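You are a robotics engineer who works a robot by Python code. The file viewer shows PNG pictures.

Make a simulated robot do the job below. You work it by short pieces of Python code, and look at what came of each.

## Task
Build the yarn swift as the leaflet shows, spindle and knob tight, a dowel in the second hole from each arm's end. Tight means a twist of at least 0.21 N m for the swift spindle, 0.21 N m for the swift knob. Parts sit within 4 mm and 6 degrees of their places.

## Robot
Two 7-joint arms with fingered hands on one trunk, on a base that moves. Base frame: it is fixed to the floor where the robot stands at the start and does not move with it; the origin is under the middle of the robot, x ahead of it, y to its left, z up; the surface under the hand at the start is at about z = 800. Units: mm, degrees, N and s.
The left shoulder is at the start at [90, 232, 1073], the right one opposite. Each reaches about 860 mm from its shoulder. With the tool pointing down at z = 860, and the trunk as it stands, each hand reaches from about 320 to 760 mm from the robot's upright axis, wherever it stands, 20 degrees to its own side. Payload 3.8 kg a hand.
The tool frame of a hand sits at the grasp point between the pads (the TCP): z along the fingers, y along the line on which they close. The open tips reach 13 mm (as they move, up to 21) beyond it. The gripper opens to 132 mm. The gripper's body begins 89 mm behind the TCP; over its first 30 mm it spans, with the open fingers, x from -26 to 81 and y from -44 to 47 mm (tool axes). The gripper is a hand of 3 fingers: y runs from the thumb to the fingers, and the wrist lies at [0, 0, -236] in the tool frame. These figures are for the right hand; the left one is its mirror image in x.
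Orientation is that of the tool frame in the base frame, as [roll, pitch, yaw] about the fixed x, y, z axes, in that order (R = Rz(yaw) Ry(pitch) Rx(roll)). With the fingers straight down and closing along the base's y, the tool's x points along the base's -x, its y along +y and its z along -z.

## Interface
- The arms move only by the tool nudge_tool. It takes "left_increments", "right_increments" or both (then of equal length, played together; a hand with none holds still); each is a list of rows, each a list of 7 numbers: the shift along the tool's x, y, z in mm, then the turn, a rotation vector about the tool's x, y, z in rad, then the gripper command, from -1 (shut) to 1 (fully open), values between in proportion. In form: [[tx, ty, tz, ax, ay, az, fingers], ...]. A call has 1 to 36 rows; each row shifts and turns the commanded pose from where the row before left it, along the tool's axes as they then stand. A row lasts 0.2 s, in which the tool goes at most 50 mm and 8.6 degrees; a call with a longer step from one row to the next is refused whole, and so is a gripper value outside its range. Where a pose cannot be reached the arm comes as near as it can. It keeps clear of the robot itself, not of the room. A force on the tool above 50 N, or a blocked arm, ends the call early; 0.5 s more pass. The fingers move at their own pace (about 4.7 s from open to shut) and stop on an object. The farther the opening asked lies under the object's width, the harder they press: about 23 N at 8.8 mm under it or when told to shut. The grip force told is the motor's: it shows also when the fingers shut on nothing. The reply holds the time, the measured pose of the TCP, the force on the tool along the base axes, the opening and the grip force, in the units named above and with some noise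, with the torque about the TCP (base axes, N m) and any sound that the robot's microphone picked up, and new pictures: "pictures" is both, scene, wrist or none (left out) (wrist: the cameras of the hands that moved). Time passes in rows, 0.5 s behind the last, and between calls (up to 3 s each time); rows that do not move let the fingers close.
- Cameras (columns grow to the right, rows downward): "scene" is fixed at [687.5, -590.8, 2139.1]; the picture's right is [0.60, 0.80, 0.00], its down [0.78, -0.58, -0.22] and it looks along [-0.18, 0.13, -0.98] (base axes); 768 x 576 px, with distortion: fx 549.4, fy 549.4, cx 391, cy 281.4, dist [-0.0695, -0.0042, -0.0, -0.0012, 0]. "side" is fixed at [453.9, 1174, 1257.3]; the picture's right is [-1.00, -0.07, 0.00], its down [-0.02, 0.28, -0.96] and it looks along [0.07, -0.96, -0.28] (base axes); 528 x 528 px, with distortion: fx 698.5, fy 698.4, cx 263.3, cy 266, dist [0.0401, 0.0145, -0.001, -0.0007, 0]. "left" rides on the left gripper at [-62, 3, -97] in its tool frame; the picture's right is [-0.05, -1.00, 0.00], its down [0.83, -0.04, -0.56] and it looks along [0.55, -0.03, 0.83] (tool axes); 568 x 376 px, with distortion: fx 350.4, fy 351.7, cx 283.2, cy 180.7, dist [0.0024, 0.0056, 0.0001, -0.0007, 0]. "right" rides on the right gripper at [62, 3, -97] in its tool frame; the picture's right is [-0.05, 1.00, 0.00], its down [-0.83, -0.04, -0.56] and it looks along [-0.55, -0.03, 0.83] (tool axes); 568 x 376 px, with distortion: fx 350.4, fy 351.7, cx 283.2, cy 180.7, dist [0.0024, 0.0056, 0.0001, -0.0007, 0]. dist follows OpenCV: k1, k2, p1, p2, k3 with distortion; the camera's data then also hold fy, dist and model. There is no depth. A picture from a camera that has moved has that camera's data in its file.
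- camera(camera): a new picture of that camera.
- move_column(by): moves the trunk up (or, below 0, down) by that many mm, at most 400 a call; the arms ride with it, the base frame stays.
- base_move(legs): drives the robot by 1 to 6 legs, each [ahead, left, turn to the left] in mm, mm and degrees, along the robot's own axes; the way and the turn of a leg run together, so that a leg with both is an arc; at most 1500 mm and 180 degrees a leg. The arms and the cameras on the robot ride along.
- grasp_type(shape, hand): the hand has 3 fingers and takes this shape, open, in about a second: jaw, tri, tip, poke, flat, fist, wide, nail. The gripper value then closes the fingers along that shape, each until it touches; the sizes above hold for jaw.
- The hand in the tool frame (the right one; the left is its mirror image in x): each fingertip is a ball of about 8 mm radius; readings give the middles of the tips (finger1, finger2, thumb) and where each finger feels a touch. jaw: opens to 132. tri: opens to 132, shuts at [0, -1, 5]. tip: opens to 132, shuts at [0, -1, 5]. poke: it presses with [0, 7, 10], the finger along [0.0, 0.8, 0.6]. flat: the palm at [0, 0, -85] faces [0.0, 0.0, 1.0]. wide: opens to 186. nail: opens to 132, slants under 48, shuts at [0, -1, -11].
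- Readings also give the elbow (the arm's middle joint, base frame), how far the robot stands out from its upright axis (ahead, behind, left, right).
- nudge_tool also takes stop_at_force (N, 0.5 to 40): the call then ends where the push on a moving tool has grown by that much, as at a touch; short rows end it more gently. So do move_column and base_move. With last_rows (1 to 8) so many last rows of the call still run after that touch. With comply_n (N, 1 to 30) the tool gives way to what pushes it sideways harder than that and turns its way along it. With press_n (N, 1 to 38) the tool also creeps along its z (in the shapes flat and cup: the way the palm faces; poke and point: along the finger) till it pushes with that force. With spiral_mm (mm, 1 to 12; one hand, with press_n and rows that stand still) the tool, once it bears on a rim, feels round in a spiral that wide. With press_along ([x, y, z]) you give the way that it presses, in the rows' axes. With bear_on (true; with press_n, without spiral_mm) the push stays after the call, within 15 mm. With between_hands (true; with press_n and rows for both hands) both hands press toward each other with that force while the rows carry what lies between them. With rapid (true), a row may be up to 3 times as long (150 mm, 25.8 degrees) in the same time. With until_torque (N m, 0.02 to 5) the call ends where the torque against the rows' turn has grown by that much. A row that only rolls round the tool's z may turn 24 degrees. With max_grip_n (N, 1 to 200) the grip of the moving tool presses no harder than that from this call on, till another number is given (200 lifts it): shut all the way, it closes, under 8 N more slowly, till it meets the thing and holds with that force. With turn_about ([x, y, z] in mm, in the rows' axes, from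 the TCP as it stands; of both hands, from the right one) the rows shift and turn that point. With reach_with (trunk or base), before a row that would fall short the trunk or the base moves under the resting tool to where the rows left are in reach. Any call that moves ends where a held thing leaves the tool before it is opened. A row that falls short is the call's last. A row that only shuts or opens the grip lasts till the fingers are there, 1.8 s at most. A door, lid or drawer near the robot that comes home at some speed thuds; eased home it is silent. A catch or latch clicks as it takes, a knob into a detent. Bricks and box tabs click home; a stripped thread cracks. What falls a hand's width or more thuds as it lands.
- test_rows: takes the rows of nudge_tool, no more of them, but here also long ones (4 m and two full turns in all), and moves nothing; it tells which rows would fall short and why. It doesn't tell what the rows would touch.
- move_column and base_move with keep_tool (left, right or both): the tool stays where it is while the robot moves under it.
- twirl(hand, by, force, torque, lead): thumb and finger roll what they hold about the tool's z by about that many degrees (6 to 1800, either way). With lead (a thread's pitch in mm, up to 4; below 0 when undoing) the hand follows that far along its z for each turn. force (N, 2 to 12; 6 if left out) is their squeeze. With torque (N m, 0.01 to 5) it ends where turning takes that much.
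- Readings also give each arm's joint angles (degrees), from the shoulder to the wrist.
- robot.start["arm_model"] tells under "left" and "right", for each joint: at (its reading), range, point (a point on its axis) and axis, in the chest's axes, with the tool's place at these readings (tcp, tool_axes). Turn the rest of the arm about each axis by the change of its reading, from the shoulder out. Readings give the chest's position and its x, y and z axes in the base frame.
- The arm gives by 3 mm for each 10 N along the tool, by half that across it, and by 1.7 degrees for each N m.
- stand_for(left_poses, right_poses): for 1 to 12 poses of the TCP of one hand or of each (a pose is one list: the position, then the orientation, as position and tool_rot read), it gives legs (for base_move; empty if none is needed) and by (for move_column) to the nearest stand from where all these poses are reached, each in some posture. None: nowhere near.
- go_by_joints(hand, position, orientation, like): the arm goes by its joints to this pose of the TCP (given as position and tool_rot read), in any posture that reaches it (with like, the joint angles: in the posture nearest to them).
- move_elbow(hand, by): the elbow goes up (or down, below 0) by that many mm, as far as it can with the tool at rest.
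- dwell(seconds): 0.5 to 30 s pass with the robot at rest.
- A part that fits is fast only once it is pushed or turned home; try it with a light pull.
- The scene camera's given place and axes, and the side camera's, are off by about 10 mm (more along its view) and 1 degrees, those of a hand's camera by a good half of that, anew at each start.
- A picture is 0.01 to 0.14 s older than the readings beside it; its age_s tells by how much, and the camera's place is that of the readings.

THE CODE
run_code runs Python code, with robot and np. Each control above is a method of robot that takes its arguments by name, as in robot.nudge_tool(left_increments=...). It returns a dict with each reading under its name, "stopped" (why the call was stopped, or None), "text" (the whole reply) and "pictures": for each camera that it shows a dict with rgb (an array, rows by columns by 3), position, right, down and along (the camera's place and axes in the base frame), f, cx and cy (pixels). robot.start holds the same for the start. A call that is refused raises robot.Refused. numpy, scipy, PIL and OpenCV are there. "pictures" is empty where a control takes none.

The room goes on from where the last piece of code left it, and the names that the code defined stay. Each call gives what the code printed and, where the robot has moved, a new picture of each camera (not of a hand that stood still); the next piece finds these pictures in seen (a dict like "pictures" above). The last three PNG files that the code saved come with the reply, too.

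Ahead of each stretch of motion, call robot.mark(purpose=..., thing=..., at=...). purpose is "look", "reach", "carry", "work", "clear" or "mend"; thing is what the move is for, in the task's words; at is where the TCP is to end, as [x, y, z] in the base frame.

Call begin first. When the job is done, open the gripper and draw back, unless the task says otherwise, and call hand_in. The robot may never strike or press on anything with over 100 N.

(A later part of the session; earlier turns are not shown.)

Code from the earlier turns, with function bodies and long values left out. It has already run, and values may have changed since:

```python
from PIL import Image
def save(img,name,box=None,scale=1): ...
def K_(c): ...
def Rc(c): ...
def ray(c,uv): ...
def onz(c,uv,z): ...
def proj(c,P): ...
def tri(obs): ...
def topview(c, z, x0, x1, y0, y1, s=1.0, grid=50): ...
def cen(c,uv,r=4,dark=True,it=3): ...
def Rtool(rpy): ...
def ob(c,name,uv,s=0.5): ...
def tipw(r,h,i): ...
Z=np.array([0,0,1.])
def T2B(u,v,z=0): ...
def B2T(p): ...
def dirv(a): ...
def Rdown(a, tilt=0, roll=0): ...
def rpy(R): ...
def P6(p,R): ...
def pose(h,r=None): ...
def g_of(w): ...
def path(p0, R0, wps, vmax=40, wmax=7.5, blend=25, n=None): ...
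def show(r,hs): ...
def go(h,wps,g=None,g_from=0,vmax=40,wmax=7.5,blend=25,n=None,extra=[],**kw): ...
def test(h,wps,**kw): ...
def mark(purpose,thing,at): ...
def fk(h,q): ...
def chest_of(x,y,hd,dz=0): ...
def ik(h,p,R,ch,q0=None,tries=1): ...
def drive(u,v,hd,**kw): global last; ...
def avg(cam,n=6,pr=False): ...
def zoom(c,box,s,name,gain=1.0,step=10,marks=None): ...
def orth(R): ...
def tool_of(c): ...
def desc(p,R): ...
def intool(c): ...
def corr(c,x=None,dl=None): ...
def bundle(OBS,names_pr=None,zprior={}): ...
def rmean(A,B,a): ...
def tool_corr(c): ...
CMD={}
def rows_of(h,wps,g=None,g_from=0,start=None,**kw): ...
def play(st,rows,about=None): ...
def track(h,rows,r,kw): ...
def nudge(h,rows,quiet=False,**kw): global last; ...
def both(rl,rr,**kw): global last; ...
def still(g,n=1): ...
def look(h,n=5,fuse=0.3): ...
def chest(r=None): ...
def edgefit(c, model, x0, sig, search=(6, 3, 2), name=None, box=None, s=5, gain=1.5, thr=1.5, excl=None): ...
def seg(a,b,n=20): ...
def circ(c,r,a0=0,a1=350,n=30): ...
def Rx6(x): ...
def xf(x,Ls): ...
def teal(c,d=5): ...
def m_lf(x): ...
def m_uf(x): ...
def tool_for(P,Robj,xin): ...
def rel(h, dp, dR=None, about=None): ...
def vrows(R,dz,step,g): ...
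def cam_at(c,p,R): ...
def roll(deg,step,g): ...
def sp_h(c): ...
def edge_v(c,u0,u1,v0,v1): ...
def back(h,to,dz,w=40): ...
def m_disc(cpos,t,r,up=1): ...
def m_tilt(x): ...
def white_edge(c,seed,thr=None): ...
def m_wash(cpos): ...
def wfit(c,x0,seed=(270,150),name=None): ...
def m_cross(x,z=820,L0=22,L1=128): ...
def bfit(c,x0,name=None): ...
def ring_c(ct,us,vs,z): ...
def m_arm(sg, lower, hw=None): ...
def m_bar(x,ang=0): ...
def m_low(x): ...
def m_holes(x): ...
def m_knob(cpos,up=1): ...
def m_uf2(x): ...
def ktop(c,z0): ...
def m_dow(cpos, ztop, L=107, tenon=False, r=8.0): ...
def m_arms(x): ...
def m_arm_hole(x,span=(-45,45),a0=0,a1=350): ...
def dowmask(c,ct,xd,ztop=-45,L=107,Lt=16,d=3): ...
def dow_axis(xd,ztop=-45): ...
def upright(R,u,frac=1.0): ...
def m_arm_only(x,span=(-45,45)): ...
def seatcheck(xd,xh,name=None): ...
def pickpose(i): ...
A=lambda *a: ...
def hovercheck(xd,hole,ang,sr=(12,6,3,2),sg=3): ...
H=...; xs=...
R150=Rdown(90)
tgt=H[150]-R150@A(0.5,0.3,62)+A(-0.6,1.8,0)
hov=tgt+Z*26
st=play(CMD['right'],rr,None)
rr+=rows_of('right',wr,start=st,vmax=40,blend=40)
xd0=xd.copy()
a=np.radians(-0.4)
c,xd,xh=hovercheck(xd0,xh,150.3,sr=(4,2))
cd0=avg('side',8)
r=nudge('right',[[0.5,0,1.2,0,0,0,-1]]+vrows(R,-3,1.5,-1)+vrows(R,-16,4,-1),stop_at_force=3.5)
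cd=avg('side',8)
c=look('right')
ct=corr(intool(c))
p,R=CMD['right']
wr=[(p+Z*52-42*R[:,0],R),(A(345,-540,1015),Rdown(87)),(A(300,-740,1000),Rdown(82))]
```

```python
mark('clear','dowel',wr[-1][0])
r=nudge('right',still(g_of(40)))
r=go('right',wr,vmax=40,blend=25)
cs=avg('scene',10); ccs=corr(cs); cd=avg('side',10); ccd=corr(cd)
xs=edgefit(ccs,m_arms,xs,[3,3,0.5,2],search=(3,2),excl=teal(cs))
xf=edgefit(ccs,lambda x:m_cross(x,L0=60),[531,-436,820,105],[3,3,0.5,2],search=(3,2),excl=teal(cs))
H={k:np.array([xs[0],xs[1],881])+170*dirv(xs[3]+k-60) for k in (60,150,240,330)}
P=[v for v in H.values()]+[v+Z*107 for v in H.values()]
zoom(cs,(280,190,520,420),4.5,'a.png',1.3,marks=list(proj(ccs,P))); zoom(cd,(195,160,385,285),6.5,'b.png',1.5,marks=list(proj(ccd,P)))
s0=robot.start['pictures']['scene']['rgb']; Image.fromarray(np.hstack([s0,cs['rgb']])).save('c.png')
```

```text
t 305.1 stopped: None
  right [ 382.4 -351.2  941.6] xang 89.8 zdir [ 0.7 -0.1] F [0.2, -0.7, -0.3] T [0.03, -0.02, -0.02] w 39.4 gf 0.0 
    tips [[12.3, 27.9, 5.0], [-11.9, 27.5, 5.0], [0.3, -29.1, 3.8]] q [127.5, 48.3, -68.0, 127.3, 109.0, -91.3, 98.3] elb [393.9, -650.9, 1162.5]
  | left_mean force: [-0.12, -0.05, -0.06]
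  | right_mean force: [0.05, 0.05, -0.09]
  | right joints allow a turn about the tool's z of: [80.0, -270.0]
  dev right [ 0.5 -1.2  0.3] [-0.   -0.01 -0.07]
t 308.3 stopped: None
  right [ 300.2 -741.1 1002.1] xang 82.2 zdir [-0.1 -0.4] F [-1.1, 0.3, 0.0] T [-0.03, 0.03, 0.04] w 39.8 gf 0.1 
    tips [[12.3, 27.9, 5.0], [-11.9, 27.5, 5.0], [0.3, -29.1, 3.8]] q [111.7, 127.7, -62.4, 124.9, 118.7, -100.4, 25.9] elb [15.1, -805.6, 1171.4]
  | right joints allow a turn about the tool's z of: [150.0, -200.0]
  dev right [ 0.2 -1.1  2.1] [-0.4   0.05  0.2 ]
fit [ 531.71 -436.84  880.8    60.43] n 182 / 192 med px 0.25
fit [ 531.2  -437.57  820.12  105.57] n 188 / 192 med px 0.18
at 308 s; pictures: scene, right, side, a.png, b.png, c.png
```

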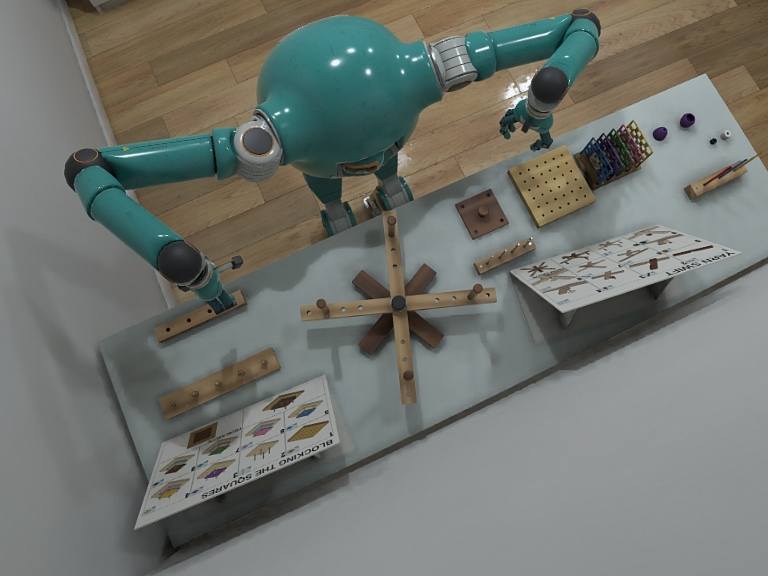

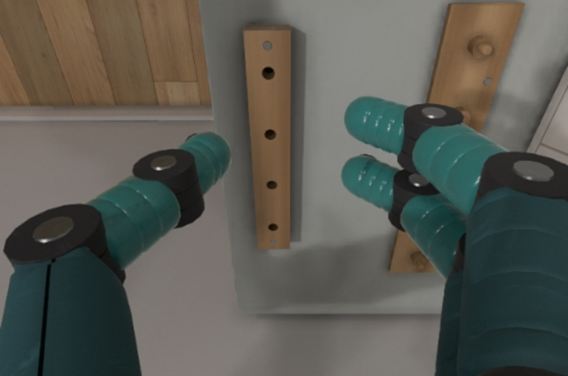

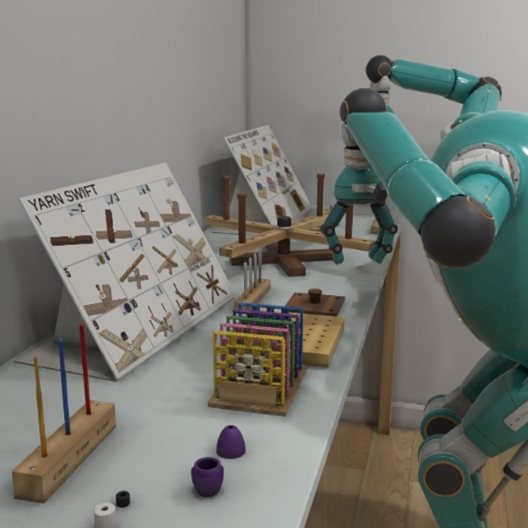

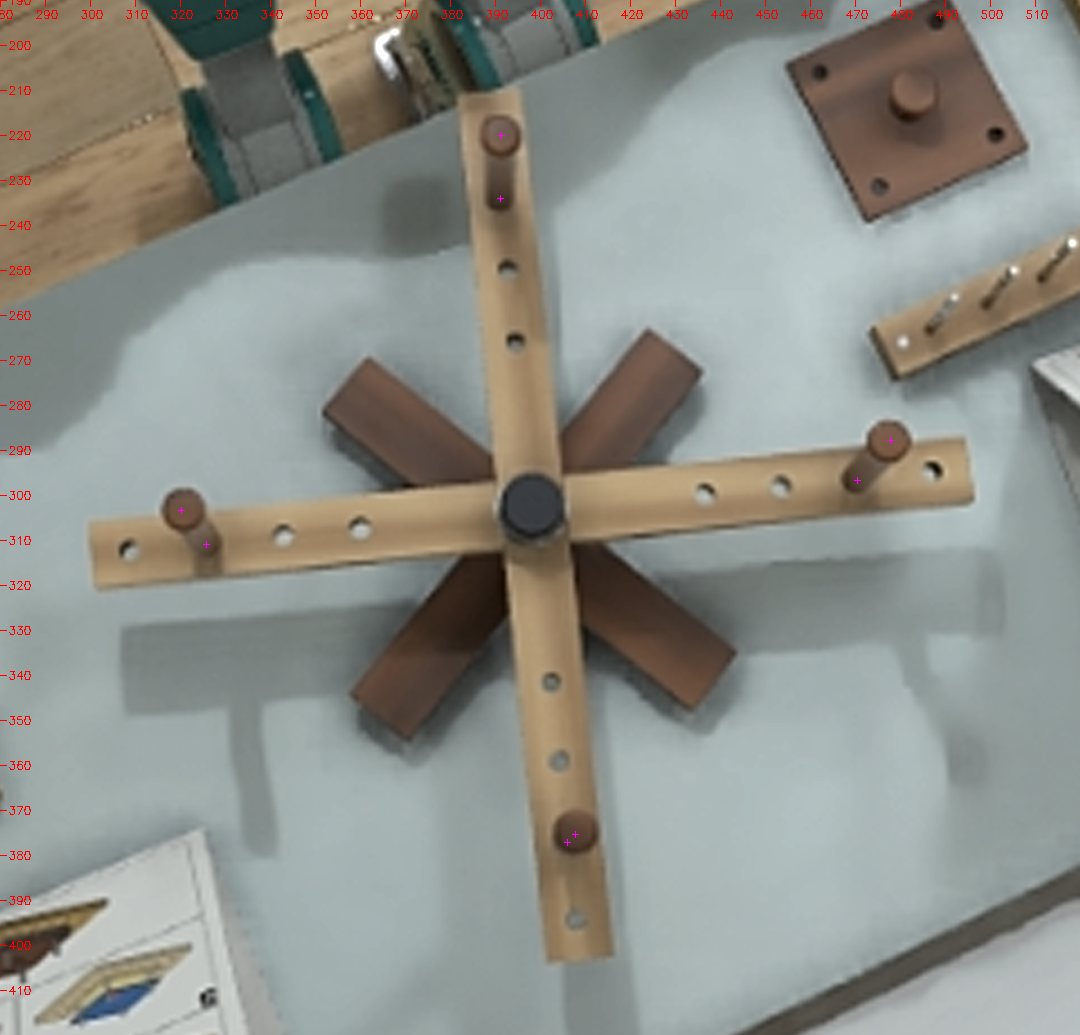

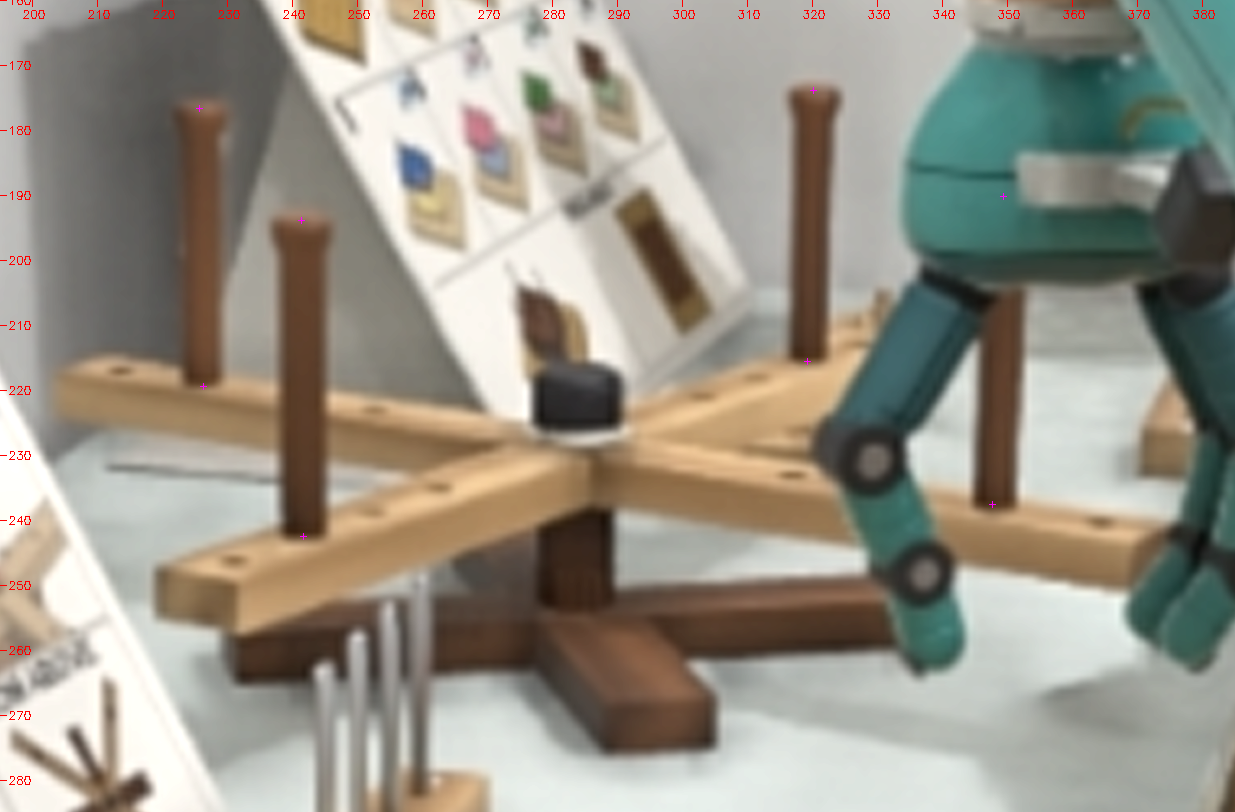

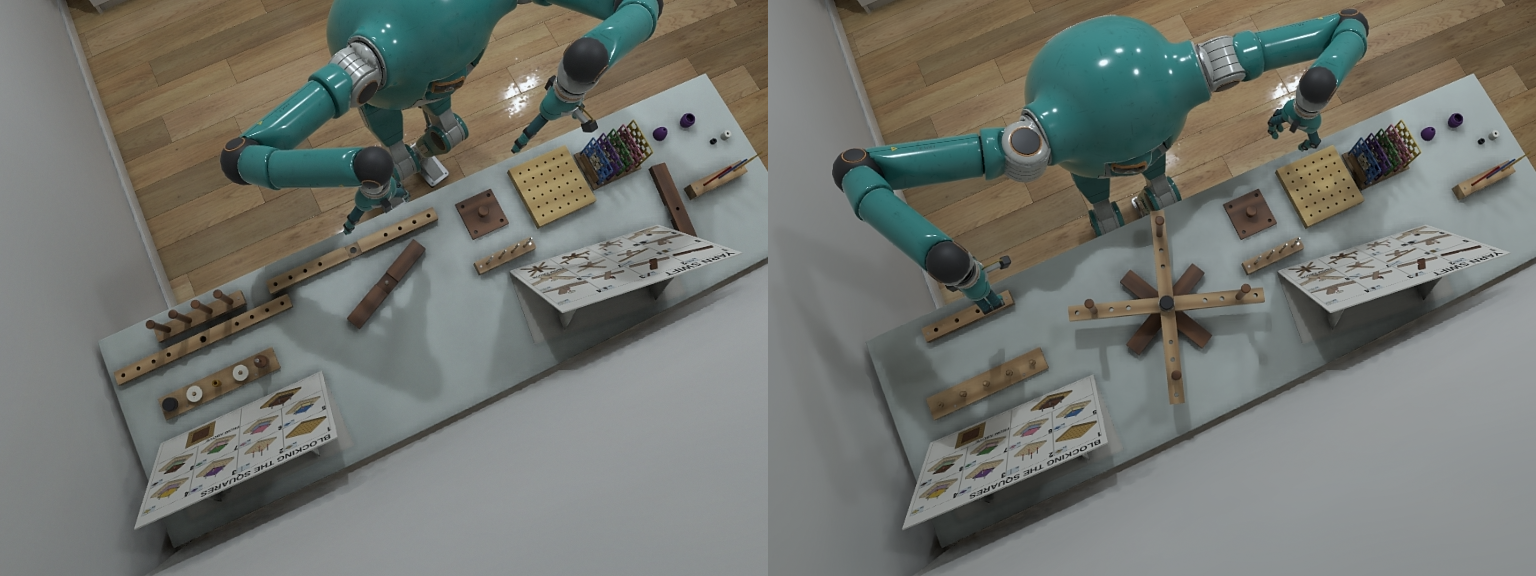

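Request:
hand_in()

```text
Handed in.
```

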